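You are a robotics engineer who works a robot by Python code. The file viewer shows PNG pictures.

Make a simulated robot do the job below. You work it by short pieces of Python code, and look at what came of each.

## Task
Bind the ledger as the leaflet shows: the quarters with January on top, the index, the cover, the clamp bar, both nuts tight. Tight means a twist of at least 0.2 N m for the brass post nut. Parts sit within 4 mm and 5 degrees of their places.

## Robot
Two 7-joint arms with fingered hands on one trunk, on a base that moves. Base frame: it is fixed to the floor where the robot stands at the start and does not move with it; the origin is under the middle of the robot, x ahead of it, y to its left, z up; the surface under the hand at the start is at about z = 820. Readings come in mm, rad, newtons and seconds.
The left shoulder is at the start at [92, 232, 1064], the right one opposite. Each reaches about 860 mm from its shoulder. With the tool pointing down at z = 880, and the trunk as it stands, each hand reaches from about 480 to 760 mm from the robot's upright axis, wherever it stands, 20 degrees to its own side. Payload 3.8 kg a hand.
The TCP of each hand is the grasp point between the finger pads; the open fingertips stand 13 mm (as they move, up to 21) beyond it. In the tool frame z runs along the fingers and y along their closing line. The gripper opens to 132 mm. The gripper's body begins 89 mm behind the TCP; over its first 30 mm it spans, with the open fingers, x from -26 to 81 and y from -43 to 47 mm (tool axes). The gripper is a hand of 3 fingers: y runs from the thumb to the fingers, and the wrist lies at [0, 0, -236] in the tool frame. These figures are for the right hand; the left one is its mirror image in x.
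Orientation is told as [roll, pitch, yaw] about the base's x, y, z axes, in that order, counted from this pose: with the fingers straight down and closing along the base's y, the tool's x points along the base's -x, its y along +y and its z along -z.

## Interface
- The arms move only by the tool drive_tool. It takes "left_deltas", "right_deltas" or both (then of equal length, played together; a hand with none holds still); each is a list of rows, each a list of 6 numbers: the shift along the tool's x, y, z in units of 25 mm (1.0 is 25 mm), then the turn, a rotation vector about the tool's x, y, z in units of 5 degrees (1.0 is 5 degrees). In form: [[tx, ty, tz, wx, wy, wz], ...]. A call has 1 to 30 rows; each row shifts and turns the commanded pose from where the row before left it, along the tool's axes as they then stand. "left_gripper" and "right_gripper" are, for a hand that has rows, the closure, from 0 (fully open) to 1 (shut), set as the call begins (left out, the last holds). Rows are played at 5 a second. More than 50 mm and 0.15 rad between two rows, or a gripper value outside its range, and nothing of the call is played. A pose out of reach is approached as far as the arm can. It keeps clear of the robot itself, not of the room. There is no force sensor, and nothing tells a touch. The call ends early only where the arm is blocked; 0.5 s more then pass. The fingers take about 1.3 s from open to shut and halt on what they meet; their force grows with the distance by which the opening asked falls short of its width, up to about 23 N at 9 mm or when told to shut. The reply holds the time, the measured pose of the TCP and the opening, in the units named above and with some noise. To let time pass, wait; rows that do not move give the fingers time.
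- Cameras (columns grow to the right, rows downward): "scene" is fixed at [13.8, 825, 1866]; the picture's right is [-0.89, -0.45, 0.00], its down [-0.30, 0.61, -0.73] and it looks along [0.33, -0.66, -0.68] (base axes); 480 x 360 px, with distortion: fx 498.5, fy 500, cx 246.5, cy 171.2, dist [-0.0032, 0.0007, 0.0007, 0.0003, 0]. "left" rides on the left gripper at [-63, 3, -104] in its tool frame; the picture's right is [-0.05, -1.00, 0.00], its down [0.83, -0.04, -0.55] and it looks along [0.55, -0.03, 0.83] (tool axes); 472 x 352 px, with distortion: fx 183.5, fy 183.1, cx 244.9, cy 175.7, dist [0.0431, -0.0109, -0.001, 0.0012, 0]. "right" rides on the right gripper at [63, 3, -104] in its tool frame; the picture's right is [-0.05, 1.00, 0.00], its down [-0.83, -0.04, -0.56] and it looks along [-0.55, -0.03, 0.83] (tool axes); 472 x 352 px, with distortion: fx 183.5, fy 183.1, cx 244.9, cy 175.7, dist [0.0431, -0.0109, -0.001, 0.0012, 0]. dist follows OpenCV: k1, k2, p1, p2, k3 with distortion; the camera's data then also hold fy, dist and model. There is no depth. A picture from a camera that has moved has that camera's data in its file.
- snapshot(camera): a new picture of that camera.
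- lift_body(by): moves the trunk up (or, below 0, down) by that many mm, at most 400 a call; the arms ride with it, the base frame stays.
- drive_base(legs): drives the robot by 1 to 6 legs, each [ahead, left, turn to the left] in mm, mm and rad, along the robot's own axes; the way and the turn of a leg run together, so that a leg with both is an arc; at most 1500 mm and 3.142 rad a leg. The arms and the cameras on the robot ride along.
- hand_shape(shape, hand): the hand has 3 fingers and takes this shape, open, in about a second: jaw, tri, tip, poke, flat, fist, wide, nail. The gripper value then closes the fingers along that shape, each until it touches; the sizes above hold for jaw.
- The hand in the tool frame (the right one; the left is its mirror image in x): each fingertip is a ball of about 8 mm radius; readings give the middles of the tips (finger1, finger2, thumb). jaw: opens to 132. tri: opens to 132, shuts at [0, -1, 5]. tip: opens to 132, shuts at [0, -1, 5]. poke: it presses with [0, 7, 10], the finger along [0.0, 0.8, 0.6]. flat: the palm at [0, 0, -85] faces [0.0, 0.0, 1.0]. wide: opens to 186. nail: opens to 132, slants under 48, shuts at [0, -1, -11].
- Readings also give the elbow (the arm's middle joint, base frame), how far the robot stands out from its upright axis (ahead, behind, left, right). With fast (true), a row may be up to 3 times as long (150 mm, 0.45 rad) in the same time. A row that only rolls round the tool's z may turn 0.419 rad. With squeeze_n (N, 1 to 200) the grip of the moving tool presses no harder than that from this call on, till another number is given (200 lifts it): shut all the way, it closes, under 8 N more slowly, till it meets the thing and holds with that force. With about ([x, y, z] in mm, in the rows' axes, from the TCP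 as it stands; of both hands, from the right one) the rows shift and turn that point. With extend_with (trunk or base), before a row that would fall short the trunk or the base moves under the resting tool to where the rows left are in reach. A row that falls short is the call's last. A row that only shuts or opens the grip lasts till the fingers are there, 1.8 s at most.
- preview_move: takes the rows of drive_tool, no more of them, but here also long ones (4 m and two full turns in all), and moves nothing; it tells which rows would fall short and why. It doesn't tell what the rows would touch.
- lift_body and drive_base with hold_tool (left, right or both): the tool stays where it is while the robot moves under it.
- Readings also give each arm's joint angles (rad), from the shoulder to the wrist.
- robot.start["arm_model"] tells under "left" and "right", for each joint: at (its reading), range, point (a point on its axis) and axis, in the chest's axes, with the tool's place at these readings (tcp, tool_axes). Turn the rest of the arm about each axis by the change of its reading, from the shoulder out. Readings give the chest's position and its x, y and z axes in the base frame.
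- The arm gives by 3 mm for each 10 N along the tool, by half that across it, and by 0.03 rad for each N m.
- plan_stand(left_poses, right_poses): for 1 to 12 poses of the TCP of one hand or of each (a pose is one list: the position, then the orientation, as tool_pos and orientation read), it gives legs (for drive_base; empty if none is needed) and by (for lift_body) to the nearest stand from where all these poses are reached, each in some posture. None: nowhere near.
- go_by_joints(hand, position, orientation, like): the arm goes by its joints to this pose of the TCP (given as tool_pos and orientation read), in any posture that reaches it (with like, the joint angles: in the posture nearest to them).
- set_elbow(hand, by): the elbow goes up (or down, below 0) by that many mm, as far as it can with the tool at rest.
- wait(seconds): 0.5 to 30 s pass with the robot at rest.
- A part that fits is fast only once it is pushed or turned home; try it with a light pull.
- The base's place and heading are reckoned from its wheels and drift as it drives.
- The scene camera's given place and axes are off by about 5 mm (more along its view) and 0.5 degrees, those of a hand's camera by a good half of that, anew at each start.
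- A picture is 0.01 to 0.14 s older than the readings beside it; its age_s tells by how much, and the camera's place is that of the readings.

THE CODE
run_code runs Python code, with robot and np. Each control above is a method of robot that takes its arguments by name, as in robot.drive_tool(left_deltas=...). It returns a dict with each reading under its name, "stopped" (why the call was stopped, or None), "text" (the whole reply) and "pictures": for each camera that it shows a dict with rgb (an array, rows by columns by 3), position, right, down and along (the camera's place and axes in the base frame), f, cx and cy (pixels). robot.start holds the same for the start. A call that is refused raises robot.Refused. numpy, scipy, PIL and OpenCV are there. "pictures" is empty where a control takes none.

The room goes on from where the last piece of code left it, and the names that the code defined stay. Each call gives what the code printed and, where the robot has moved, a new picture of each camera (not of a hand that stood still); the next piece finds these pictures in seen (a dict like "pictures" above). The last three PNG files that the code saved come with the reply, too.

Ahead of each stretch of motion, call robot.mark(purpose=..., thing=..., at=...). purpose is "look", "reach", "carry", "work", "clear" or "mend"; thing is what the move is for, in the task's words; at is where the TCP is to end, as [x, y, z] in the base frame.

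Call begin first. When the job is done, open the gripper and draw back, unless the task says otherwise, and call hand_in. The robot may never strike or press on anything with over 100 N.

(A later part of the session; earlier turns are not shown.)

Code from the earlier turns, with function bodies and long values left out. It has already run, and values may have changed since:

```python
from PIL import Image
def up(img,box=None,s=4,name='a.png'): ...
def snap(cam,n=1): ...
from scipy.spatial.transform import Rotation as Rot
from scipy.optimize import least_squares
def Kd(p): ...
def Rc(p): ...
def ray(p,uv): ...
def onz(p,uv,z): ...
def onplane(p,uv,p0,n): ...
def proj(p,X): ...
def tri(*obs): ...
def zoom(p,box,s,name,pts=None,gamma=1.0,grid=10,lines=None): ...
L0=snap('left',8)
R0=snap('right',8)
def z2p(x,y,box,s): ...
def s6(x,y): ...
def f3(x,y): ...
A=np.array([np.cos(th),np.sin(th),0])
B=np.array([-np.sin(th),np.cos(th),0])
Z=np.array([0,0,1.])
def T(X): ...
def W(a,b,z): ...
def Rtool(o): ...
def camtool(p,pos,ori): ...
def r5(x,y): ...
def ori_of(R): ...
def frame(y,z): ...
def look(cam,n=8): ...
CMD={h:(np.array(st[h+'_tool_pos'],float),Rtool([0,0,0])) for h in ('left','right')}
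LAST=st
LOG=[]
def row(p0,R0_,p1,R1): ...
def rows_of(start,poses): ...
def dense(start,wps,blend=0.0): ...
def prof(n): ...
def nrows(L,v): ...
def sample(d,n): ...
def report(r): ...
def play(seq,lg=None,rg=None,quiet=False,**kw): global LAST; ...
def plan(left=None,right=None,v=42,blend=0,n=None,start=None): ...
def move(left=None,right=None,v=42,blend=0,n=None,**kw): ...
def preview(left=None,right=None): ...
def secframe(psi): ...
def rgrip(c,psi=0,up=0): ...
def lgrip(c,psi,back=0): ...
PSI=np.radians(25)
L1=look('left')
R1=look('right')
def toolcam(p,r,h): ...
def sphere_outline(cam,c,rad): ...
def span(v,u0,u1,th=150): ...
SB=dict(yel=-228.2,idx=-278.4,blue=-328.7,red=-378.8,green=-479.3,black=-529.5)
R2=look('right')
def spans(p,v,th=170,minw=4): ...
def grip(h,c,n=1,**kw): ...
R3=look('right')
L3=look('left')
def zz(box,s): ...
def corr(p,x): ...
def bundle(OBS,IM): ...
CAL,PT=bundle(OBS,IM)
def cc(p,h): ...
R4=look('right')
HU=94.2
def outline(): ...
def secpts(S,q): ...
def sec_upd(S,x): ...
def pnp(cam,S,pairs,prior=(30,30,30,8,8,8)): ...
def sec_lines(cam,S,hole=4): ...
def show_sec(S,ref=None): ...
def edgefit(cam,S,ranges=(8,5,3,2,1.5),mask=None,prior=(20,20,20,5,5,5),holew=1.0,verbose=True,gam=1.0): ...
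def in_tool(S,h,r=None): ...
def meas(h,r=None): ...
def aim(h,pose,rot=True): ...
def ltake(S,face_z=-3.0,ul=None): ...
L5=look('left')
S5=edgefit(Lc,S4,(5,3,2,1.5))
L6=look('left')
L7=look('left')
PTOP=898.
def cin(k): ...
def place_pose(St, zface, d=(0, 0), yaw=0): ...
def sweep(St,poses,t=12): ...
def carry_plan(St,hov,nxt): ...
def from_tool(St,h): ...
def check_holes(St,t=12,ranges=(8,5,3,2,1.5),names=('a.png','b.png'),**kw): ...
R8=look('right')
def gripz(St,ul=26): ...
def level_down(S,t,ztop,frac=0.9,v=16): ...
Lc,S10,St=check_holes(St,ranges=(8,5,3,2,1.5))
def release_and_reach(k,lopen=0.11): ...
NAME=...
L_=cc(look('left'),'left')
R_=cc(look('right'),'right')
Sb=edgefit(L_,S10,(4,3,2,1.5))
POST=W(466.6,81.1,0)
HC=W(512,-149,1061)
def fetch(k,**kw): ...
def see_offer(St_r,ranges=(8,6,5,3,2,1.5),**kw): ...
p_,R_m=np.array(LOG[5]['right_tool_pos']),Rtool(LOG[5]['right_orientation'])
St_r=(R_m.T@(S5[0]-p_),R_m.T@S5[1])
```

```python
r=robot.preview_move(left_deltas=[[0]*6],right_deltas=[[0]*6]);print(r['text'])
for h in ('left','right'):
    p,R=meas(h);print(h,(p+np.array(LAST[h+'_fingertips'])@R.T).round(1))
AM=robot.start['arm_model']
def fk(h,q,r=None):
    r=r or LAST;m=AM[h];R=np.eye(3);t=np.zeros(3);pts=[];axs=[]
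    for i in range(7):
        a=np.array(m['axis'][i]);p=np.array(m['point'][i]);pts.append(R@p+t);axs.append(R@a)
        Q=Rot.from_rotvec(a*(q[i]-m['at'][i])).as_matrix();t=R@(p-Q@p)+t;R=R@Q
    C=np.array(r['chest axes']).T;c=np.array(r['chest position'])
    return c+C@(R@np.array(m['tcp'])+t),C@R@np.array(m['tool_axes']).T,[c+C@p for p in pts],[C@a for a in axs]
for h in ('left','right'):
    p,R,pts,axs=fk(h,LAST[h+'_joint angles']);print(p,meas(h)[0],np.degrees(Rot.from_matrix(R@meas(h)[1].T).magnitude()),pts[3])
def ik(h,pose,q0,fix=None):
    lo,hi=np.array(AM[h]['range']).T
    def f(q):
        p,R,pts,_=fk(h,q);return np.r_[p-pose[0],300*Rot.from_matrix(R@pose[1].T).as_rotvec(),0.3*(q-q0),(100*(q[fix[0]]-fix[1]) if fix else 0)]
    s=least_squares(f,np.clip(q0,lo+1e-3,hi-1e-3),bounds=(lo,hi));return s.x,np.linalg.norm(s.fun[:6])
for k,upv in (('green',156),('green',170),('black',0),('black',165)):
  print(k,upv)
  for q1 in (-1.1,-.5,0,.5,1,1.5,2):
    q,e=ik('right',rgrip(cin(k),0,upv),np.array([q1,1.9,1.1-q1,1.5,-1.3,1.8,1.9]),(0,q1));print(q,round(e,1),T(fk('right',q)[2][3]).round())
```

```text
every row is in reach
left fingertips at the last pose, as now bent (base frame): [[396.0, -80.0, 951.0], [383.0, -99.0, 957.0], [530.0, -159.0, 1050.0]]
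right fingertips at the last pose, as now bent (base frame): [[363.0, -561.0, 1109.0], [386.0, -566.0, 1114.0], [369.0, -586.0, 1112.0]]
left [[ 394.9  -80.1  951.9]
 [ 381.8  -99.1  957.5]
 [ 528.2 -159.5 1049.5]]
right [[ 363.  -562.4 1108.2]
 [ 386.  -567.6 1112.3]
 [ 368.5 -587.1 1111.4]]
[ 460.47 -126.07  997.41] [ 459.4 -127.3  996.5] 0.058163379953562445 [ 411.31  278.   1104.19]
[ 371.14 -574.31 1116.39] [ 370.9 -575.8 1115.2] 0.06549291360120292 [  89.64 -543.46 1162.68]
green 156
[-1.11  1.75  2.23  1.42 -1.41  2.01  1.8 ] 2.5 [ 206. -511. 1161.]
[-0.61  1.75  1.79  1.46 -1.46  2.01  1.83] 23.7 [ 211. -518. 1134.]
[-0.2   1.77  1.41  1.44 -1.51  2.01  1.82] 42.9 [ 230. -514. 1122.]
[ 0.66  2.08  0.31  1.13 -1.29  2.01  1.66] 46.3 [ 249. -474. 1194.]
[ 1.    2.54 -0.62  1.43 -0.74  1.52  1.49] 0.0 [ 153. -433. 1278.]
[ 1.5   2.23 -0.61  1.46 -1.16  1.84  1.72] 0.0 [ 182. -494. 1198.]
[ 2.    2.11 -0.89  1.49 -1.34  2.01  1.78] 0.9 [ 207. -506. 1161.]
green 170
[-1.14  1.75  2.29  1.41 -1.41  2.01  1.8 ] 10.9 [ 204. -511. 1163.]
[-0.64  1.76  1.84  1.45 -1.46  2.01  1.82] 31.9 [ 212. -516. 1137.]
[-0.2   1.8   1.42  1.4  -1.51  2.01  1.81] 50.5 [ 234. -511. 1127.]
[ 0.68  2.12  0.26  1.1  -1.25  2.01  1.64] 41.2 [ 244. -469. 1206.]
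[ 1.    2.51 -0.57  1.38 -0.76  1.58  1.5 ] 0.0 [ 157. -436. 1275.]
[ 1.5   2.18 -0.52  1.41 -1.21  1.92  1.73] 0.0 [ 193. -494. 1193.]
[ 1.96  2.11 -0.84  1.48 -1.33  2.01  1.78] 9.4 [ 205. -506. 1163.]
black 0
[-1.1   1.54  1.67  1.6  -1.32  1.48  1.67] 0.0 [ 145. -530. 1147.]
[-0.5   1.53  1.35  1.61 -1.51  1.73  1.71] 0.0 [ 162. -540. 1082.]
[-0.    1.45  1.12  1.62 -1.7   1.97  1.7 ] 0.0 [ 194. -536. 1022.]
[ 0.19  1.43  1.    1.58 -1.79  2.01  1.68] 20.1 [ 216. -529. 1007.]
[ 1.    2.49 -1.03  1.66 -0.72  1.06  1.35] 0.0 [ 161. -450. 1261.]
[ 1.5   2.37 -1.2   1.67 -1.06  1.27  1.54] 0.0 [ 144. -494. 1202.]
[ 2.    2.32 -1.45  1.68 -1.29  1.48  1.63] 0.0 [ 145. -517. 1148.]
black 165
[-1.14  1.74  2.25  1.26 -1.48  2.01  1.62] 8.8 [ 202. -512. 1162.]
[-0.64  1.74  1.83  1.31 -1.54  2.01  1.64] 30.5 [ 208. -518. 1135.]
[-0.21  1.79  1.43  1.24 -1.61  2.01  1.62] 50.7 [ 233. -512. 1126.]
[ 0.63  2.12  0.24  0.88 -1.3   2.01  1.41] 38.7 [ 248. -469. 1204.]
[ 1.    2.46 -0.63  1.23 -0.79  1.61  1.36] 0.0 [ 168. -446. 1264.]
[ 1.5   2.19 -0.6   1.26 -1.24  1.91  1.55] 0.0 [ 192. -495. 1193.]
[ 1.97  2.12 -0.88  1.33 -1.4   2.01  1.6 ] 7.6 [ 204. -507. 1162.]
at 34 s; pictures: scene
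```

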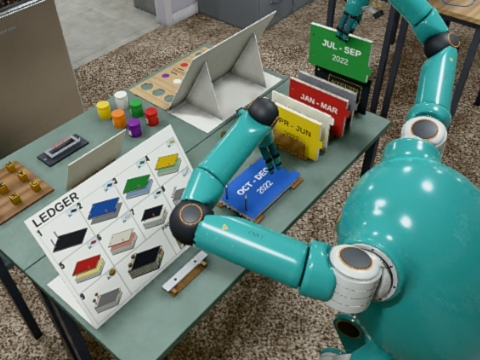

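```python
def resync(hs=('left','right')):
    for h in hs: CMD[h]=meas(h)
resync()
def play(seq,lg=None,rg=None,quiet=False,**kw):
    global LAST
    n=len(next(iter(seq.values())));i=0;first=True
    while i<n:
        j=min(n,i+30);a=dict(kw)
        for h,ps in seq.items(): a[h+'_deltas']=rows_of(CMD[h],ps[i:j])
        if first and lg is not None: a['left_gripper']=lg
        if first and rg is not None: a['right_gripper']=rg
        r=robot.drive_tool(**a);first=False
        for h,ps in seq.items(): CMD[h]=ps[j-1]
        LAST=r;LOG.append(r);i=j
        if r['stopped'] or 'out of reach' in r['text'] or 'short' in r['text']:
            print('STOPPED',r['text']);resync(seq.keys());raise RuntimeError('call ended early')
    if not quiet: report(r)
    return r
def ok(sq):
    r=robot.preview_move(**{h+'_deltas':rows_of(CMD[h],p) for h,p in sq.items()});t=r['text'].split('\n')
    good='every row is in reach' in r['text']
    if not good: print([x for x in t if 'fingertips' not in x])
    return good
sq=plan(left=[lgrip(HC,PSI,85)],right=[rgrip(HC,PSI)],v=36);print(len(sq['left']),ok(sq))
q=np.array(LAST['right_joint angles'])
for ps in sq['right']:
    q,e=ik('right',ps,q);print(q,round(e,1),T(fk('right',q)[2][3]).round())
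```

```text
['right hand would fall short: row 4, 6, 7, 8 (row 4: joint 1, 6 at its end (1 is at the shoulder); short by 11.0 mm and 0.017 rad; another posture of the arm reaches the last pose; with extend_with the robot looks for a place from which the rows are in reach)']
13 False
[-1.15  1.76  2.28  1.43 -1.4   2.01  1.82] 1.1 [ 208. -510. 1163.]
[-1.15  1.78  2.29  1.48 -1.37  2.01  1.86] 1.4 [ 212. -509. 1163.]
[-1.15  1.8   2.31  1.54 -1.34  2.01  1.92] 2.2 [ 220. -506. 1162.]
[-1.15  1.84  2.34  1.6  -1.32  2.01  1.97] 3.3 [ 230. -502. 1162.]
[-1.15  1.88  2.37  1.64 -1.3   2.01  2.03] 5.0 [ 242. -496. 1160.]
[-1.15  1.93  2.39  1.68 -1.29  2.01  2.08] 7.1 [ 256. -490. 1159.]
[-0.5   2.    1.75  1.66 -1.23  2.01  2.12] 0.0 [ 271. -476. 1169.]
[-0.5   2.05  1.76  1.68 -1.2   1.98  2.16] 0.0 [ 282. -465. 1176.]
[-0.5   2.11  1.76  1.69 -1.18  1.96  2.19] 0.0 [ 293. -452. 1183.]
[-0.5   2.17  1.76  1.69 -1.16  1.93  2.21] 0.0 [ 304. -438. 1190.]
[-0.5   2.23  1.76  1.68 -1.15  1.91  2.23] 0.0 [ 315. -422. 1198.]
[-0.5   2.28  1.77  1.67 -1.14  1.89  2.24] 0.0 [ 323. -410. 1203.]
[-0.5   2.3   1.77  1.66 -1.14  1.88  2.24] 0.0 [ 326. -404. 1205.]
at 34 s; pictures: scene
```

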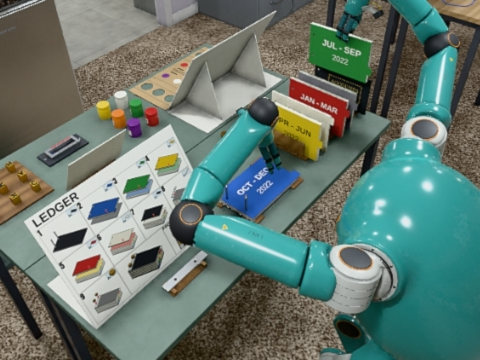

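```python
robot.mark(purpose='mend',thing='JUL-SEP quarter (green): room for the arm',at=meas('right')[0].tolist())
r=robot.lift_body(by=90,hold_tool='right');LAST=r;LOG.append(r);print(r['text']);resync()
sq=plan(left=[lgrip(HC,PSI,85)],right=[rgrip(HC,PSI)],v=36);print(len(sq['left']),ok(sq))
```

```text
time_s: 35.8
left_tool_pos: [461.2, -127.6, 1083.4]
left_orientation: [-0.561, 0.277, 0.94]
left_opening: 165.9
left_shape: wide
left_fingertips: [[-12.2, 90.5, -6.4], [11.5, 90.4, -5.3], [0.3, -92.4, -6.7]]
left_joint angles: [1.827, 0.59, -0.93, 1.813, -1.791, 1.381, 1.063]
left_elbow: [381.7, 276.1, 1179.3]
right_tool_pos: [371.4, -574.1, 1114.2]
right_orientation: [0.0, -0.213, -0.224]
right_opening: 6.5
right_shape: jaw
right_fingertips: [[11.9, 11.3, 4.7], [-12.0, 11.3, 5.5], [0.6, -11.6, 3.7]]
right_joint angles: [-1.15, 1.758, 1.735, 1.559, -1.347, 1.663, 1.829]
right_elbow: [36.3, -547.8, 1250.2]
trunk travel left (down, up): [-440.0, 42.0]
robot x, y, heading: [-1.6, 1.6, 0.001]
stands out: [545.0, 280.0, 333.0, 631.0]
chest position: [15.7, 0.0, 1144.9]
chest axes: [[0.9557, 0.0001, -0.2945], [0.0, 1.0, 0.0002], [0.2945, -0.0002, 0.9557]]
13 True
at 36 s; pictures: scene, left
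```

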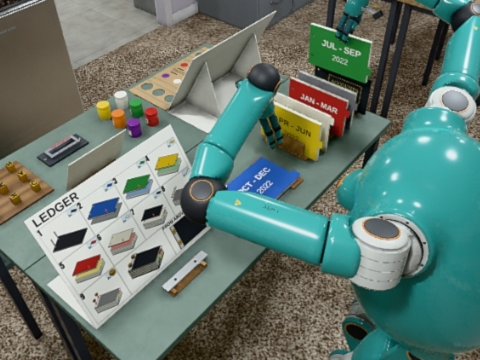

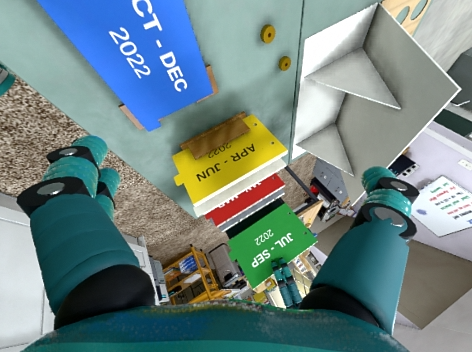

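```python
pr,Rr=CMD['right']
sq=plan(left=[lgrip(HC,PSI,85)],right=[(pr+Z*18+B*20,Rr),rgrip(HC,PSI)],v=36,blend=12)
assert ok(sq)
robot.mark(purpose='carry',thing=NAME['green']+', to the left hand',at=rgrip(HC,PSI)[0].tolist())
r=play(sq)
Lc,So=see_offer(St_r)
```

```text
t 39.0 stopped None
left T [ 493.75  -62.65 1063.8 ] err [-0.45  0.86  2.8 ] roterr deg [ 0.08 -0.47 -0.01] open 165.9 q [ 1.36  0.69 -1.07  1.89 -2.32  0.12  0.42] elb [ 257.  415. 1043.]
right T [ 493.2  -157.47 1126.1 ] err [-2.48 -0.86  3.1 ] roterr deg [ 0.29 -0.22  0.14] open 6.5 q [-0.83  2.29  1.59  1.81 -1.2   1.56  2.21] elb [ 289. -425. 1296.]
edges 190 inliers 177 holes 40 35 rms 0.21
centre [ 505.2  -145.12 1062.19] u [90.96 41.42 -3.25] v [ 2.1   3.23 99.93] n [-41.49  90.96  -2.07]
in right tool [-2.1   5.89 65.89] [-0.66  1.33 57.28]
at 39 s; pictures: scene, right, left, a.png, b.png
```

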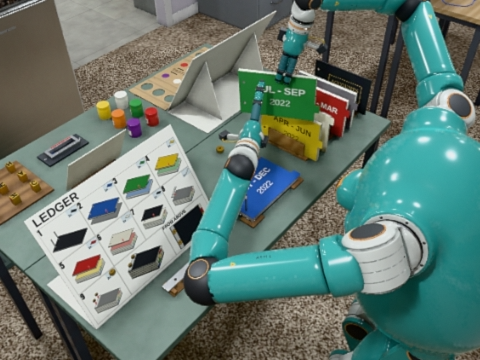

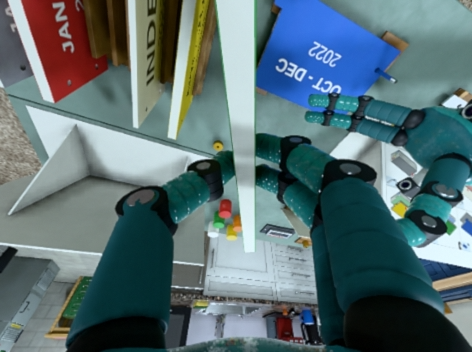

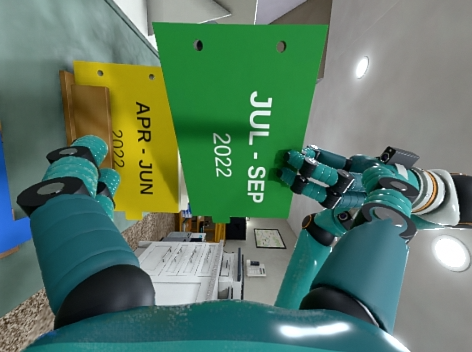

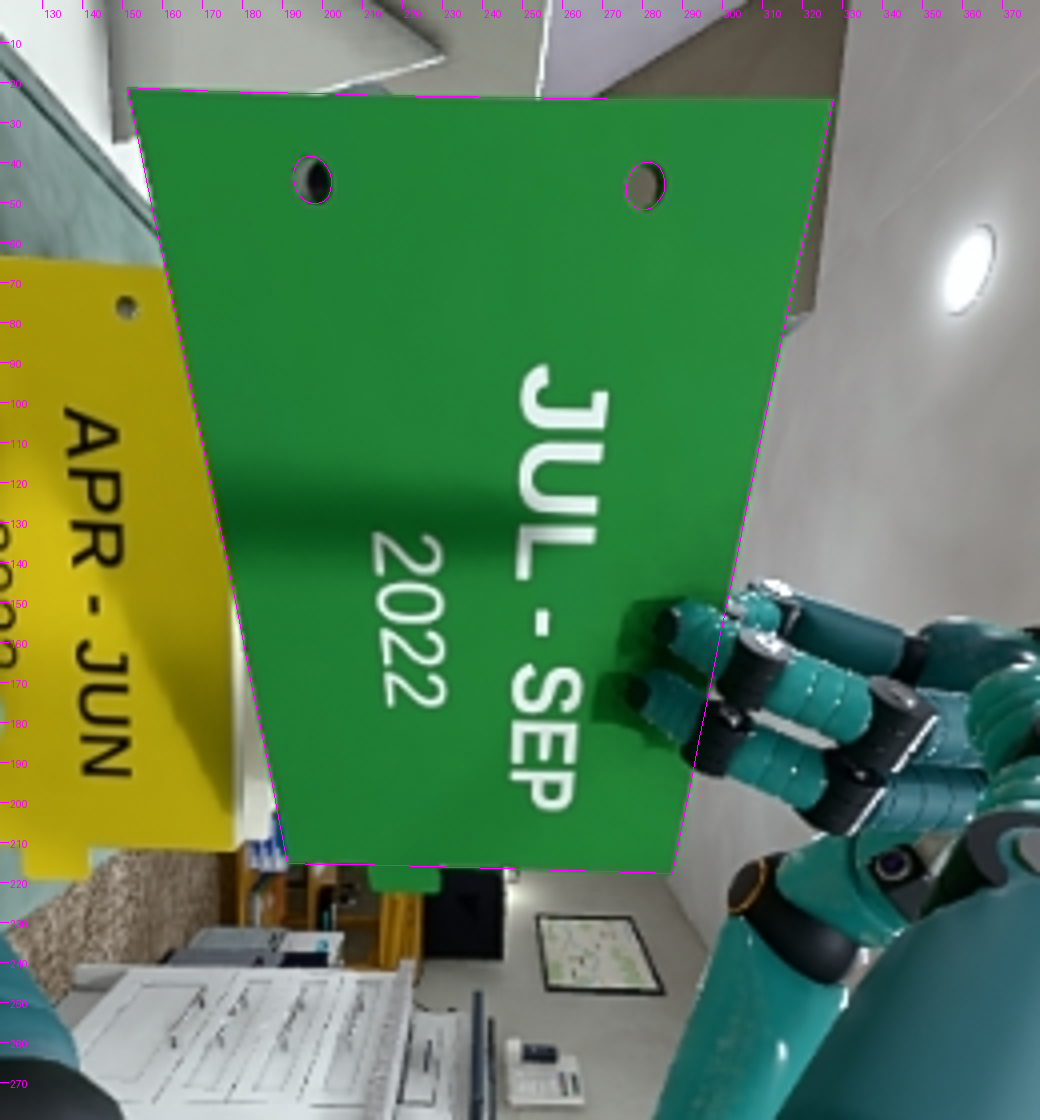

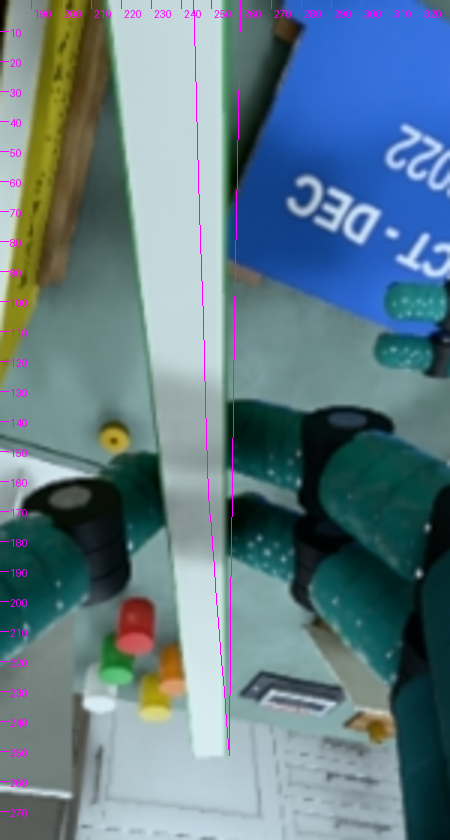

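```python
print([ (T(np.array(x['left_tool_pos'])).round(1).tolist()) for x in LOG])
raw={'left':[(L0,robot.start),(L1,LOG[1]),(L3,LOG[4]),(L5,LOG[6]),(L6,LOG[7]),(L7,LOG[9]),(look('left',1),LAST)],
     'right':[(R0,robot.start),(R1,LOG[1]),(R2,LOG[2]),(R3,LOG[4]),(R4,LOG[5]),(R8,LOG[10]),(look('right',1),LAST)]}
CT={}
for h in raw:
    cs=[camtool(p,r[h+'_tool_pos'],r[h+'_orientation']) for p,r in raw[h]]
    print(h,np.array([c for c,M in cs]),np.degrees((Rot.from_matrix([M for c,M in cs])*Rot.from_matrix([M for c,M in cs]).mean().inv()).as_rotvec()).std(0))
    M=Rot.from_matrix([M for c,M in cs]).mean().as_matrix();c=0.5*np.mean([c for c,M_ in cs],0)+0.5*np.array([-63 if h=='left' else 63,3,-104])
    CT[h]=(c+M@CAL[h][:3],M@Rot.from_rotvec(np.radians(CAL[h][3:])).as_matrix());print(CT[h][0])
EST={}
def view(h,n=8):
    p=cc(look(h,n),h);pm,Rm=meas(h);c,M=CT[h]
    R=Rot.from_matrix([Rm,Rc(p)@M.T]).mean().as_matrix();pt=0.5*(pm+p['position']-R@c)
    EST[h]=(pt,R);p['position']=pt+R@c;p['right'],p['down'],p['along']=(R@M).T;return p
def in_tool(S,h): p,R=EST[h];return (R.T@(S[0]-p),R.T@S[1])
def from_tool(St,h): p,R=EST[h];return (p+R@St[0],R@St[1])
def aim(h,pose):
    p,R=EST[h];return (pose[0]-(p-CMD[h][0]),CMD[h][1]@R.T@pose[1])
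def see_offer(St_r,ranges=(8,6,5,3,2,1.5),S=None,**kw):
    Lc=view('left');Rq=view('right');S=edgefit(Lc,S or from_tool(St_r,'right'),ranges,**kw);show_sec(S);print('in right tool',in_tool(S,'right')[0],in_tool(S,'right')[1][1]*57.3)
    zoom(Lc,(120,0,380,280),4,'a.png',lines=sec_lines(Lc,S));zoom(Rq,(180,0,330,280),3,'b.png',lines=sec_lines(Rq,S)[:4])
    return Lc,S
def see_held(S=None,St=None,ranges=(5,3,2,1.5),**kw):
    Lc=view('left');S=edgefit(Lc,S or from_tool(St,'left'),ranges,**kw);show_sec(S);St=in_tool(S,'left')
    print('in tool',St[0],'tilt',St[1][2,:2]*57.3,'yaw',round(St[1][1,0]*57.3,2),'tips',LAST['left_fingertips'],LAST['left_opening']);gripz(St,St[0][0])
    zoom(Lc,(0,0,472,352),2,'a.png',lines=sec_lines(Lc,S),grid=20);return Lc,S,St
Lc,So=see_offer(St_r)
tgt=ltake(So,-7.5)
robot.mark(purpose='reach',thing=NAME['green']+', from the right hand',at=tgt[0].tolist())
r=move(left=[aim('left',tgt)],v=30)
Lc,S_,St=see_held(S=So)
Rq=view('right');zoom(Rq,(180,60,380,280),4,'b.png')
```

```text
[[436.2, 57.1, 1074.3], [462.7, 21.3, 920.4], [462.7, 21.4, 920.6], [462.8, 21.5, 920.6], [494.4, -47.1, 1063.3], [494.3, -47.5, 1063.3], [531.7, -137.6, 1059.3], [531.8, -137.3, 1059.0], [533.0, -138.2, 1058.5], [533.1, -138.0, 1058.6], [467.4, 13.1, 927.2], [465.9, 12.6, 887.0], [464.9, 13.3, 840.4], [465.1, 13.4, 833.6], [464.5, 12.1, 910.9], [464.7, 11.9, 910.4], [476.2, -21.5, 996.5], [478.0, -21.4, 1083.4], [493.7, -62.7, 1063.8]]
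left [[ -62.8     3.44 -105.5 ]
 [ -63.1     2.74 -103.77]
 [ -62.87    3.96 -103.73]
 [ -63.86    3.38 -104.64]
 [ -64.1     3.37 -104.62]
 [ -63.06    3.34 -105.21]
 [ -62.78    2.97 -105.59]] [0.05 0.08 0.03]
[ -66.18   -0.37 -110.14]
right [[  64.3     1.9  -104.14]
 [  64.9     4.08 -103.74]
 [  63.04    2.7  -104.01]
 [  63.76    3.38 -104.59]
 [  63.65    4.93 -102.99]
 [  63.67    3.8  -103.8 ]
 [  63.44    3.55 -101.36]] [0.06 0.09 0.08]
[  59.09    3.2  -101.18]
edges 190 inliers 177 holes 40 35 rms 0.21
centre [ 505.54 -145.63 1062.2 ] u [90.97 41.39 -3.27] v [ 2.09  3.29 99.92] n [-41.47  90.97  -2.13]
in right tool [-2.23  5.22 64.69] [-0.65  1.34 57.28]
t 40.4 stopped None
left T [ 527.32 -147.4  1062.6 ] err [-0.37 -1.88  3.77] roterr deg [ 0.29 -0.31  0.12] open 165.9 q [ 1.43  0.42 -1.08  1.62 -2.3   0.12  0.37] elb [ 291.  331. 1027.]
right T [ 493.22 -157.56 1126.1 ] err [-2.46 -0.96  3.1 ] roterr deg [ 0.29 -0.22  0.14] open 6.5 q [-0.83  2.29  1.59  1.81 -1.2   1.56  2.21] elb [ 289. -425. 1296.]
edges 160 inliers 153 holes 40 35 rms 0.2
centre [ 506.14 -146.22 1063.15] u [90.93 41.48 -3.48] v [ 2.61  2.67 99.93] n [-41.54  90.95  -1.34]
in tool [19.03 -1.15 -9.78] tilt [0.06 0.32] yaw 0.1 tips [[-12.2, 90.5, -6.4], [11.5, 90.4, -5.3], [0.3, -92.4, -6.7]] 165.9
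face z at grip [ -0.12 -71.12  -9.37] [ 12.12  68.86 -10.16] [-11.88  68.9  -10.14]
at 40 s; pictures: scene, left, a.png, b.png
```

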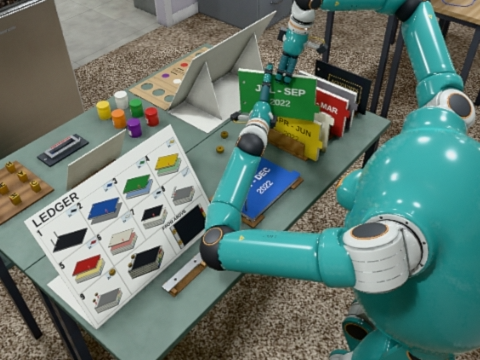

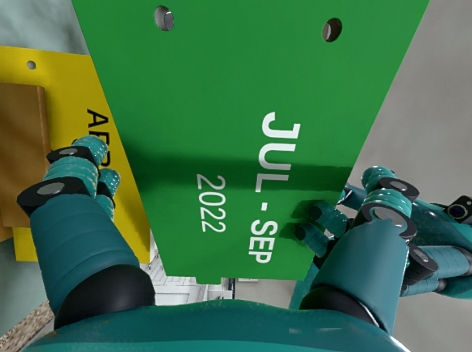

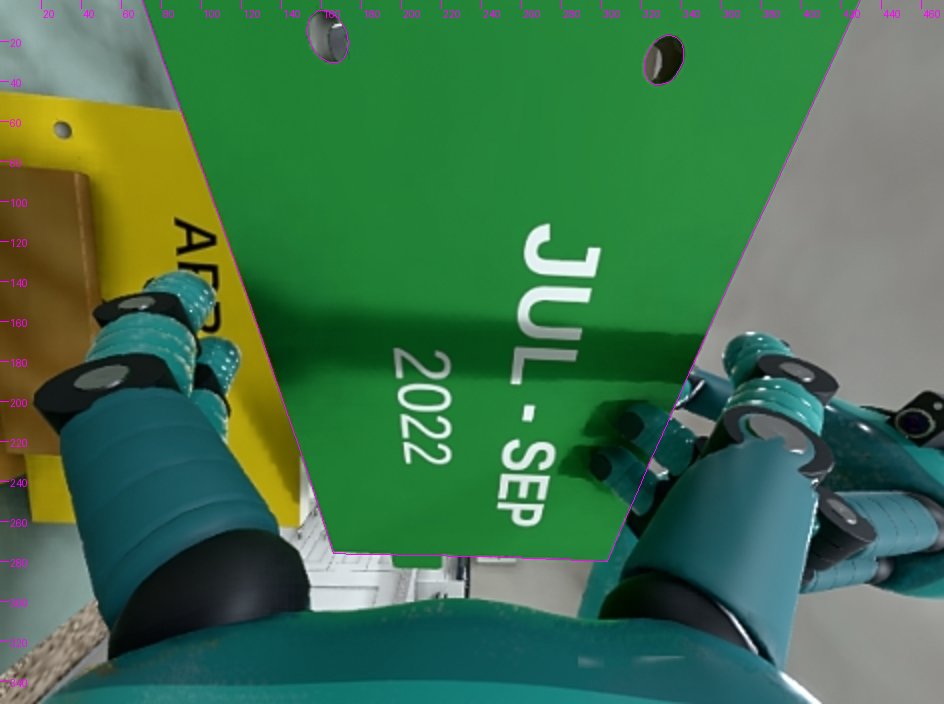

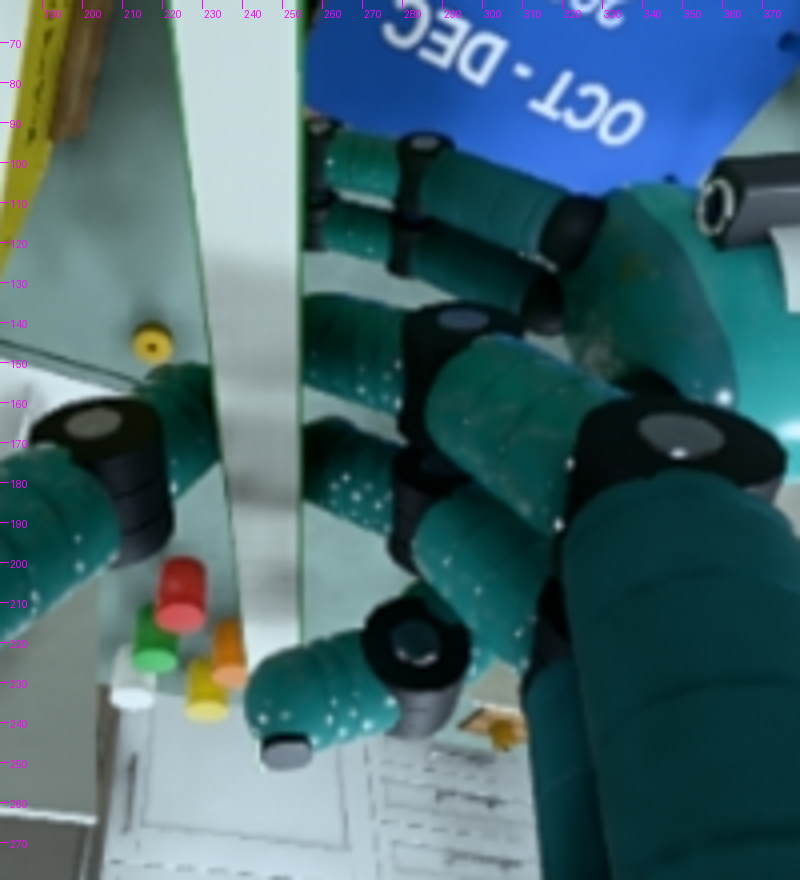

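```python
r=grip('left',1.0,quiet=True)
Lc,S_,St=see_held(St=St)
def right_off():
    pr,Rr=CMD['right']
    robot.mark(purpose='clear',thing='the passed section',at=(pr-Rr[:,2]*38).tolist())
    grip('right',0.82,quiet=True);return move(right=[(pr-Rr[:,2]*38,Rr)],v=30)
assert 125<LAST['left_opening']<145
r=right_off()
Lc,S_,St=see_held(St=St)
```

```text
edges 154 inliers 140 holes 40 34 rms 0.2
centre [ 506.98 -146.61 1064.02] u [91.54 40.12 -3.22] v [ 2.24  2.91 99.93] n [-40.18  91.55  -1.76]
in tool [18.92 -1.72 -8.15] tilt [0.95 0.19] yaw -0.08 tips [[-11.7, 75.1, 3.1], [11.9, 74.9, 4.5], [-0.3, -78.9, 2.7]] 131.9
face z at grip [  0.11 -71.75  -7.61] [11.9  68.27 -8.27] [-12.1   68.23  -7.88]
t 44.1 stopped None
left T [ 527.74 -146.58 1062.1 ] err [ 0.05 -1.06  3.27] roterr deg [ 0.15 -0.56  0.13] open 129.7 q [ 1.43  0.42 -1.08  1.62 -2.31  0.12  0.37] elb [ 293.  330. 1027.]
right T [ 486.83 -160.98 1164.7 ] err [-1.7  -1.03  4.53] roterr deg [ 0.07  0.12 -0.04] open 22.6 q [-0.74  2.31  1.6   1.74 -1.15  1.66  2.19] elb [ 287. -419. 1307.]
edges 158 inliers 151 holes 39 36 rms 0.23
centre [ 506.81 -146.93 1063.33] u [91.43 40.39 -3.02] v [ 2.21  2.49 99.94] n [-40.44  91.45  -1.38]
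in tool [18.94 -1.49 -7.8 ] tilt [0.8  0.39] yaw -0.09 tips [[-11.7, 75.1, 3.1], [11.9, 74.9, 4.5], [-0.3, -78.9, 2.7]] 129.7
face z at grip [  0.12 -71.51  -7.07] [11.88 68.5  -8.18] [-12.11  68.46  -7.85]
at 44 s; pictures: scene, right, left, a.png
```

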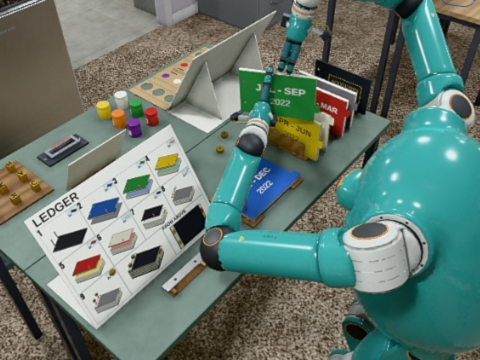

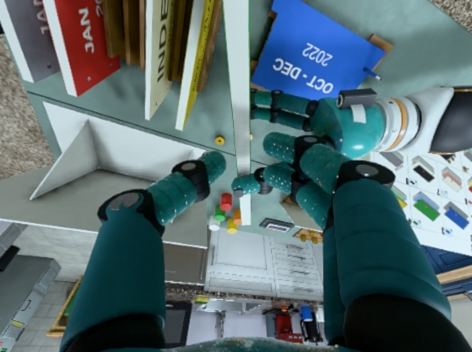

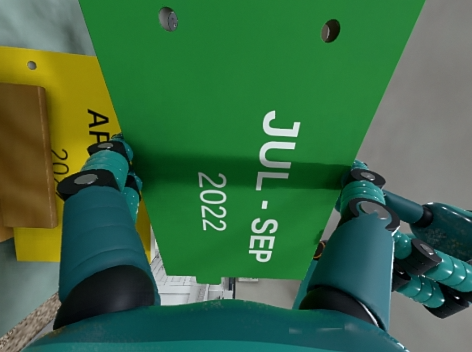

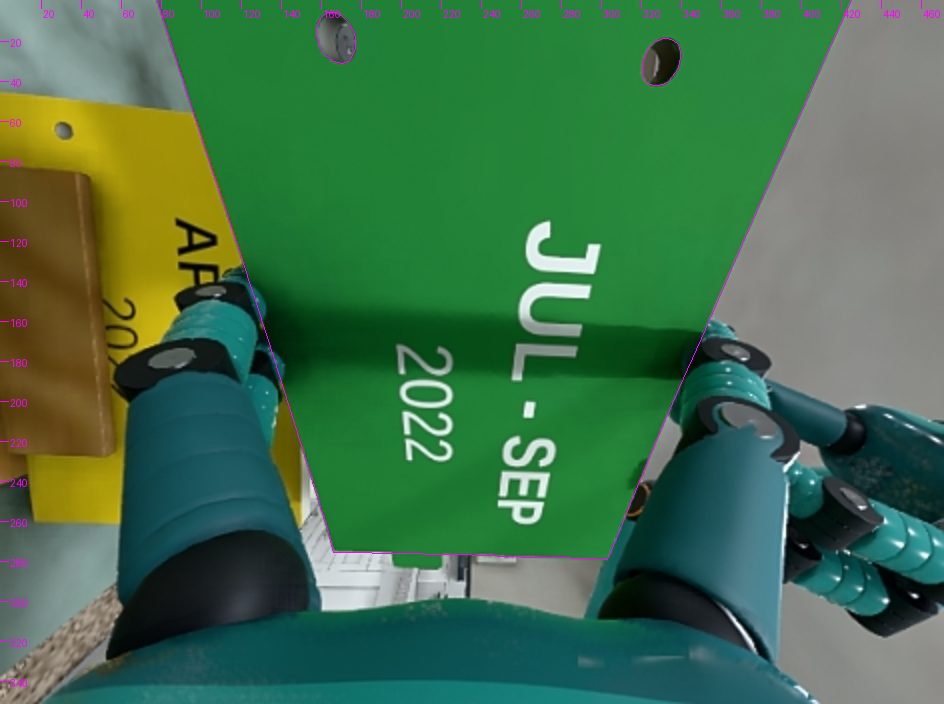

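```python
from scipy.spatial import cKDTree
def handcloud(h,w):
    s=1 if h=='right' else -1;pts=[]
    for z in np.linspace(-85,12,12):
        yy=np.interp(z,[-85,-42,-13,12],[45,max(60,w*0.5+5),w*0.5+33 if w<60 else w*0.5+14,w*0.5+16])
        for x in(-24,0,24):
            for y in(-yy,-yy/2 if w<60 else -yy+20,yy/2 if w<60 else yy-20,yy): pts.append((x,y,z))
    for z in np.linspace(-280,-85,12):
        for a in np.linspace(0,6.28,10): pts.append((48*np.cos(a),48*np.sin(a),z))
    for x in(50,65,85):
        for y in(-15,20):
            for z in(-130,-95): pts.append((s*x,y,z))
    return np.array(pts,float)
def hands_gap(sq,St,wl=140):
    g=np.array([(u,v,n) for u in np.linspace(-120,108,20) for v in np.linspace(-70,70,15) for n in(0,-12)]);Lp=np.r_[handcloud('left',wl),secpts(St,g)];Rp=handcloud('right',24);out=[]
    for (pl,Rl),(pr,Rr) in zip(sq['left'],sq['right']): out.append(cKDTree(pl+Lp@Rl.T).query(pr+Rp@Rr.T)[0].min())
    return np.round(out)
def carry_plan(St,hov,nxt):
    pl,Rl=CMD['left'];w=Rot.from_matrix(Rl.T@hov[1]).as_rotvec()
    mid=(pl+0.62*(hov[0]-pl)+Z*38,Rl@Rot.from_rotvec(0.55*w).as_matrix())
    pr,Rr=CMD['right'];rw=None
    if nxt is not None:
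        h=aim('right',rgrip(cin(nxt),0,30));wr=Rot.from_matrix(Rr.T@h[1]).as_rotvec();d=h[0]-pr
        f=min(1.0,85/abs(d@B));rw=[(pr+f*d*np.array([1,1,0])-Z*8,Rr@Rot.from_rotvec(0.6*wr).as_matrix()),(h[0]+Z*30,h[1]),h]
    return plan(left=[mid,hov],right=rw,v=38,blend=45)
def cin(k): return W(507.7,SB[k],897.5)
hov=aim('left',place_pose(St,PTOP+12+12))
sq=carry_plan(St,hov,'yel');print(len(sq['left']),sweep(St,sq['left']),hands_gap(sq,St))
def ok_on(sq,k):
    ex=[rgrip(cin(k)),rgrip(cin(k),0,90),rgrip(cin(k),0,175),rgrip(HC,PSI)]
    return ok({'left':sq['left']+[sq['left'][-1]]*4,'right':sq['right']+ex})
print(ok_on(sq,'yel'))
```

```text
19 (np.float64(32.9), np.float64(8.6)) [ 10.  12.  13.  13.  16.  17.  17.  15.  18.  25.  29.  36.  48.  60.  73.  89. 101. 109. 113.]
True
at 44 s; pictures: scene
```

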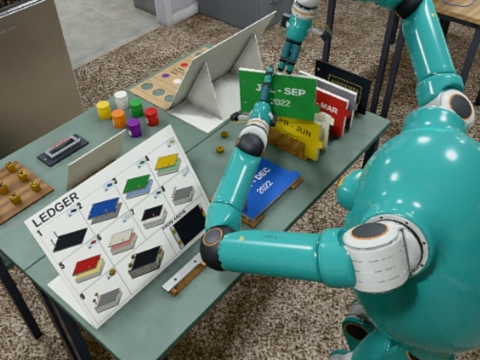

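```python
def carry_plan(St,hov,nxt):
    pl,Rl=CMD['left'];w=Rot.from_matrix(Rl.T@hov[1]).as_rotvec()
    mid=(pl+0.62*(hov[0]-pl)+Z*38,Rl@Rot.from_rotvec(0.55*w).as_matrix())
    pr,Rr=CMD['right'];rw=None
    if nxt is not None:
        h=aim('right',rgrip(cin(nxt),0,30));wr=Rot.from_matrix(Rr.T@h[1]).as_rotvec();d=h[0]-pr
        f=min(1.15,90/abs(d@B));rw=[(pr+f*d*np.array([1,1,0])+Z*8,Rr@Rot.from_rotvec(0.8*wr).as_matrix()),(h[0]+Z*30,h[1]),h]
    return plan(left=[mid,hov],right=rw,v=38,blend=45)
sq=carry_plan(St,hov,'yel');print(hands_gap(sq,St));assert ok_on(sq,'yel')
robot.mark(purpose='carry',thing=NAME['green']+', onto the posts',at=hov[0].tolist())
r=play(sq)
def bestfit(Lc,St,tilts=(0,-2.5,-5,-7.5),**kw):
    # try several sags about the hole line and keep the fit with the most inliers
    best=None
    import io,contextlib
    for tl in tilts:
        S=from_tool(St,'left');piv=secpts(S,(HU,0,0));Q=Rot.from_rotvec(S[1][:,1]*np.radians(-tl)).as_matrix();S=(piv+Q@(S[0]-piv),Q@S[1])
        b=io.StringIO()
        with contextlib.redirect_stdout(b): S=edgefit(Lc,S,(8,5,3,2,1.5),**kw)
        k=int(b.getvalue().split()[3])
        if best is None or k>best[0]: best=(k,S,b.getvalue())
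    print(best[2],end='');return best[1]
def check_holes(St,t=12,**kw):
    Lc=view('left');S=bestfit(Lc,St,**kw);show_sec(S);St2=in_tool(S,'left');print('in tool',St2[0],'tilt',St2[1][2,:2]*57.3,'yaw',round(St2[1][1,0]*57.3,2),LAST['left_fingertips']);gripz(St2,St2[0][0])
    for s in(-1,1): print('hole bottom - post',T(secpts(S,(HU,s*35,-t))-POST-s*35*A))
    a=np.linspace(0,2*np.pi,30)
    ps=[proj(Lc,POST+s*35*A+PTOP*Z+2.0*(np.cos(a)[:,None]*A+np.sin(a)[:,None]*B)) for s in(-1,1)]
    zoom(Lc,(0,0,472,352),2,'a.png',lines=sec_lines(Lc,S),grid=20)
    hs=proj(Lc,secpts(S,[(HU,-35,0),(HU,35,0)]));ims=[]
    for hp in hs:
        x,y=int(hp[0]),int(hp[1]);zoom(Lc,(x-22,max(0,y-22),x+22,max(0,y-22)+44),10,'tmp.png',lines=ps,grid=0,gamma=0.7);ims.append(np.array(Image.open('tmp.png')))
    import os;os.remove('tmp.png');Image.fromarray(np.hstack(ims)).save('b.png')
    return Lc,S,St2
Lc,Sh,St=check_holes(St)
Rq=view('right');zoom(Rq,(120,30,370,260),3,'c.png',gamma=0.7)
```

```text
[ 11.  14.  17.  19.  24.  28.  31.  33.  36.  39.  44.  49.  58.  69.  80.  93. 103. 110. 113.]
t 49.1 stopped None
left T [466.6    7.97 914.9 ] err [1.01 1.37 3.01] roterr deg [ 0.01 -0.37  0.04] open 130.4 q [ 1.71  0.27 -1.06  1.36 -1.8   1.76  1.17] elb [ 327.  263. 1106.]
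right T [ 483.79 -231.03 1026.7 ] err [-1.05 -0.24  1.95] roterr deg [-0.02 -0.08  0.34] open 22.6 q [-0.85  2.11  1.34  2.04 -1.38  1.39  2.61] elb [ 256. -469. 1272.]
edges 163 inliers 157 holes 40 40 rms 0.17
centre [468.88 -11.64 919.97] u [ 0.12 99.81  6.11] v [100.    -0.12   0.05] n [-0.06 -6.11 99.81]
in tool [18.92 -2.49 -5.21] tilt [-2.83  0.3 ] yaw -0.11 [[-12.1, 74.5, 4.8], [11.6, 74.2, 5.2], [-0.1, -80.3, 1.1]]
face z at grip [  0.14 -72.52  -5.79] [11.89 67.5  -5.92] [-12.08  67.45  -7.1 ]
hole bottom - post [  2.4    2.06 913.73]
hole bottom - post [  2.4    1.97 913.76]
at 49 s; pictures: scene, right, left, a.png, b.png, c.png
```

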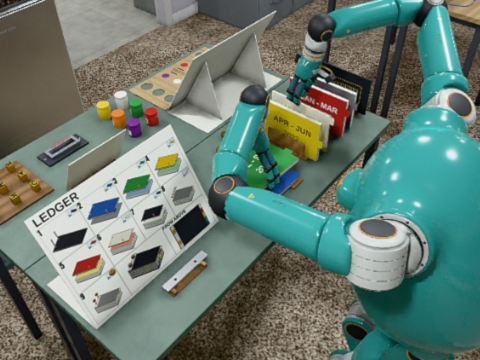

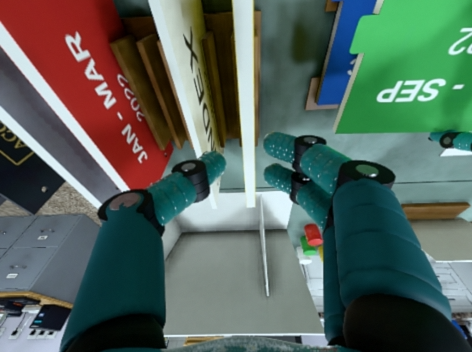

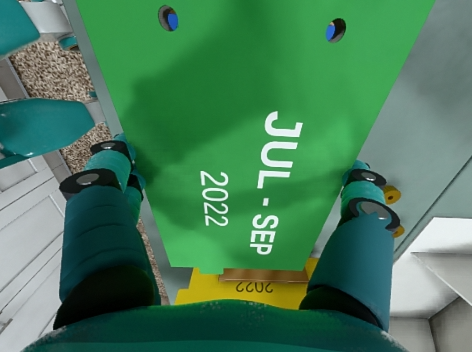

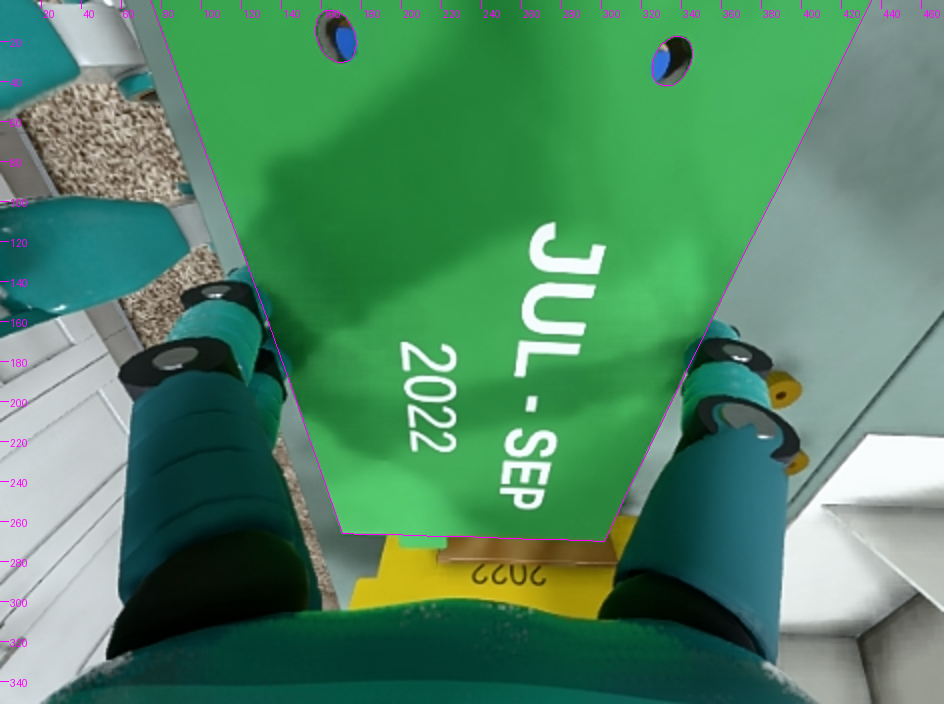

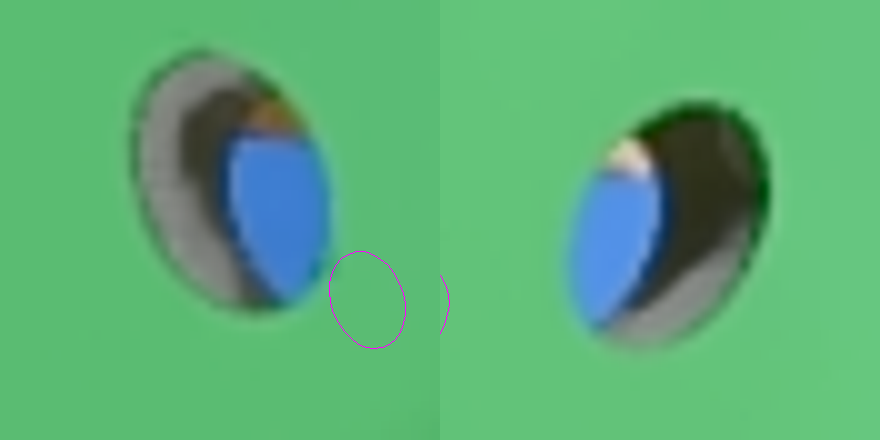

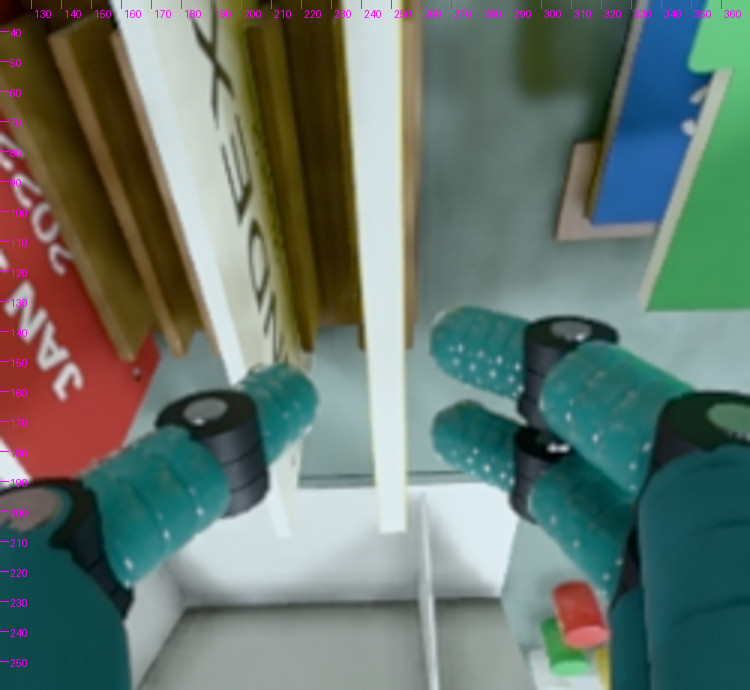

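```python
_play=play
def play(*a,**k):
    try: return _play(*a,**k)
    finally:
        for h in('left','right'):
            if h+'_tool_pos' in LAST and (h not in EST or np.linalg.norm(EST[h][0]-meas(h)[0])>2.5 or h in a[0]): EST[h]=meas(h)
def engage(S,t,depth,name):
    hb=secpts(S,(HU,0,-t*0.85));lat=(POST-hb)*np.array([1,1,0]);gap=secpts(S,(HU,0,-t))[2]-PTOP
    yaw=np.arctan2(S[1][:,1]@B,S[1][:,1]@A);Q=Rot.from_rotvec(-Z*yaw).as_matrix()
    p0,R0_=CMD['left'];piv=hb+(p0-EST['left'][0]);p1=piv+Q@(p0-piv)+lat
    ds=[gap*0.45,gap-4,gap+1.5]+list(np.linspace(gap+1.5,gap+depth,max(1,int(np.ceil((depth-1.5)/8)))+1)[1:])
    ps=[(p1-Z*d,Q@R0_) for d in ds];print('lat',T(lat),'gap',round(gap,1),'yaw',round(np.degrees(yaw),2))
    robot.mark(purpose='carry',thing=name+', onto the posts',at=ps[-1][0].tolist())
    return play({'left':ps})
r=engage(Sh,12,15,NAME['green'])
Lc,Sh,St=check_holes(St)
```

```text
lat [-2.4  -1.91 -0.  ] gap 15.7 yaw -0.07
t 50.6 stopped None
left T [463.44   5.19 885.  ] err [0.16 0.5  3.86] roterr deg [ 0.07 -0.32  0.14] open 130.4 q [ 1.66  0.26 -1.1   1.36 -1.84  1.71  1.17] elb [ 324.  263. 1092.]
right T [ 483.79 -231.03 1026.8 ] err [-1.05 -0.24  2.05] roterr deg [-0.02 -0.08  0.34] open 22.6 q [-0.85  2.11  1.34  2.04 -1.38  1.39  2.61] elb [ 256. -469. 1272.]
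edges 160 inliers 155 holes 36 36 rms 0.19
centre [465.96 -13.56 889.38] u [ 0.   99.79  6.43] v [100.     0.    -0.05] n [ 0.05 -6.43 99.79]
in tool [18.84 -2.51 -5.15] tilt [-2.93  0.3 ] yaw -0.11 [[-12.1, 74.5, 4.8], [11.6, 74.2, 5.2], [-0.1, -80.3, 1.1]]
face z at grip [  0.14 -72.54  -5.75] [11.9  67.48 -5.87] [-12.07  67.43  -7.1 ]
hole bottom - post [ -0.64   0.12 883.48]
hole bottom - post [ -0.64   0.12 883.45]
at 51 s; pictures: scene, left, a.png, b.png
```

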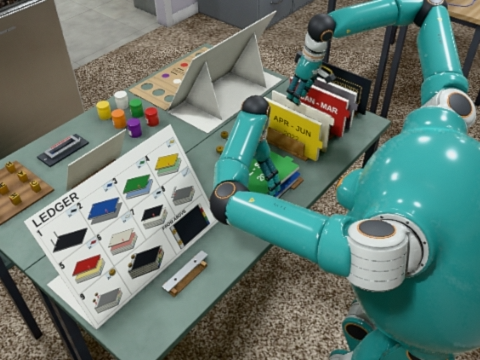

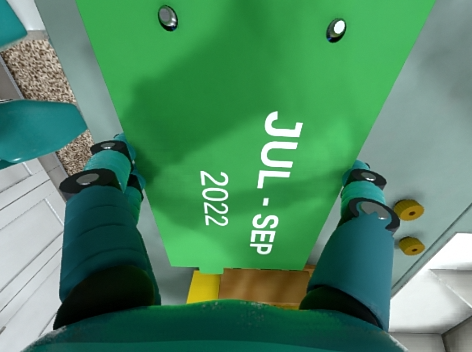

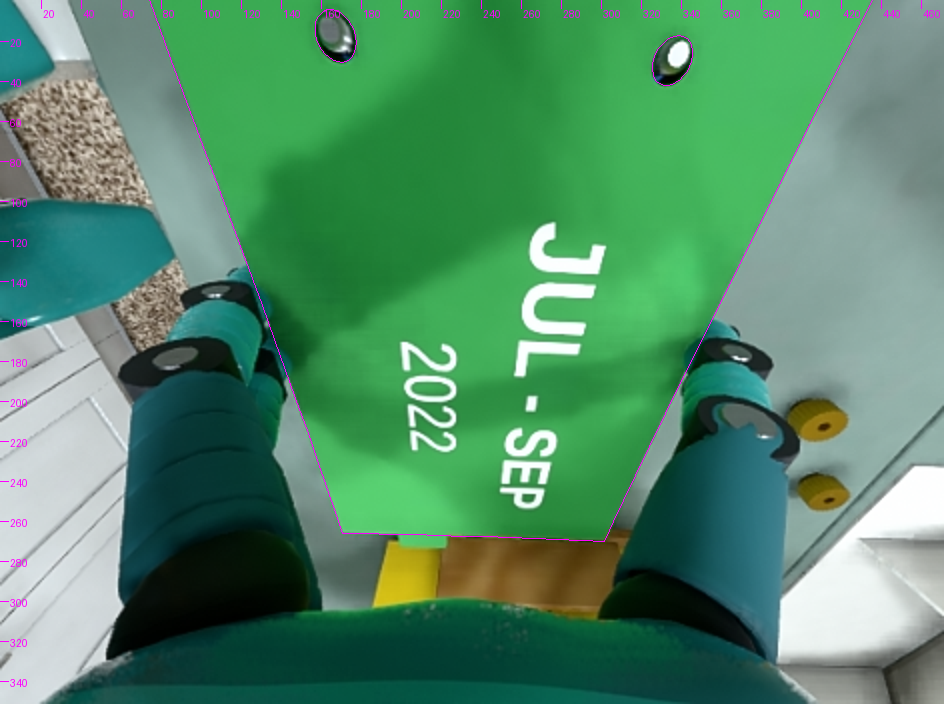

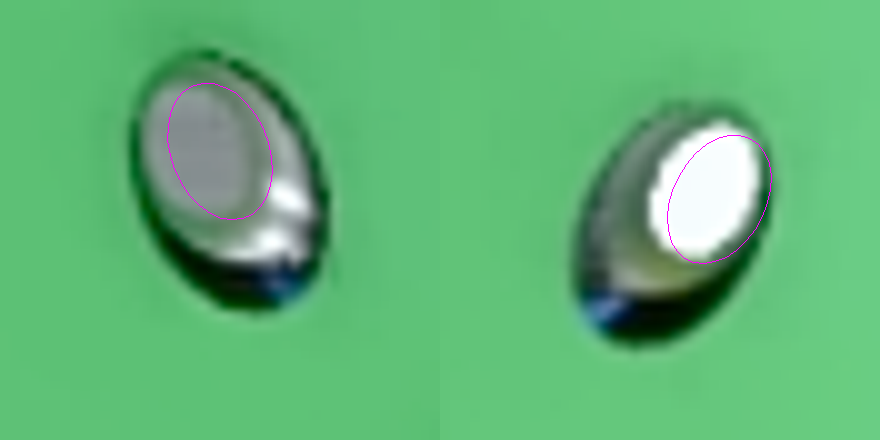

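```python
def level_down(S,t,ztop,frac=1.0):
    piv=secpts(S,(HU,0,-t/2));n=S[1][:,2];w=np.cross(n,Z)*frac;Q=Rot.from_rotvec(w).as_matrix()
    pm,Rm=EST['left'];p0,R0_=CMD['left'];piv_c=piv+(p0-pm)
    dz=piv[2]-(ztop+t/2);lat=(POST-piv)*np.array([1,1,0])*0.5
    p1=piv_c+Q@(p0-piv_c)+lat
    return [(p1-Z*dz*0.45,Q@R0_),(p1-Z*dz,Q@R0_)]
wp=level_down(Sh,12,838.7+0.3)
robot.mark(purpose='carry',thing=NAME['green']+', down the posts',at=wp[-1][0].tolist())
r=move(left=wp,v=16,blend=8)
Lc,Sh,St=check_holes(St)
def slots(rows=(40,100),th=140):
    Rq=view('right')
    for v in rows: print([(round(float(T(onz(Rq,((a+b)/2,v),967.5))[1]),1),round(float(T(onz(Rq,(b,v),967.5))[1]-T(onz(Rq,(a,v),967.5))[1]),1)) for a,b in spans(Rq,v,th)])
    return Rq
Rq=slots()
```

```text
t 52.0 stopped None
left T [464.27   4.26 845.9 ] err [ 0.67 -0.41  4.35] roterr deg [ 0.03 -0.29  0.1 ] open 130.3 q [ 1.58  0.27 -1.12  1.37 -1.87  1.61  1.14] elb [ 316.  273. 1063.]
right T [ 483.76 -230.93 1026.7 ] err [-1.07 -0.14  1.95] roterr deg [-0.02 -0.08  0.34] open 22.6 q [-0.85  2.11  1.34  2.04 -1.38  1.39  2.61] elb [ 256. -469. 1272.]
edges 146 inliers 142 holes 29 28 rms 0.18
centre [466.51 -14.75 851.73] u [  0.07 100.     0.16] v [100.    -0.07  -0.12] n [  0.12  -0.16 100.  ]
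in tool [18.8  -2.17 -5.04] tilt [-3.05  0.26] yaw -0.12 [[-12.1, 74.5, 4.8], [11.6, 74.2, 5.2], [0.4, -79.8, 2.6]]
face z at grip [  0.15 -72.21  -5.72] [11.88 67.81 -5.71] [-12.08  67.76  -6.99]
hole bottom - post [ -0.03  -1.61 839.93]
hole bottom - post [ -0.03  -1.66 839.84]
[(-336.4, 8.8), (-274.0, 14.9), (-228.2, 11.3)]
[(-378.7, 11.7), (-333.1, 4.3), (-274.1, 15.2), (-228.3, 11.5)]
at 52 s; pictures: scene, left, a.png, b.png
```

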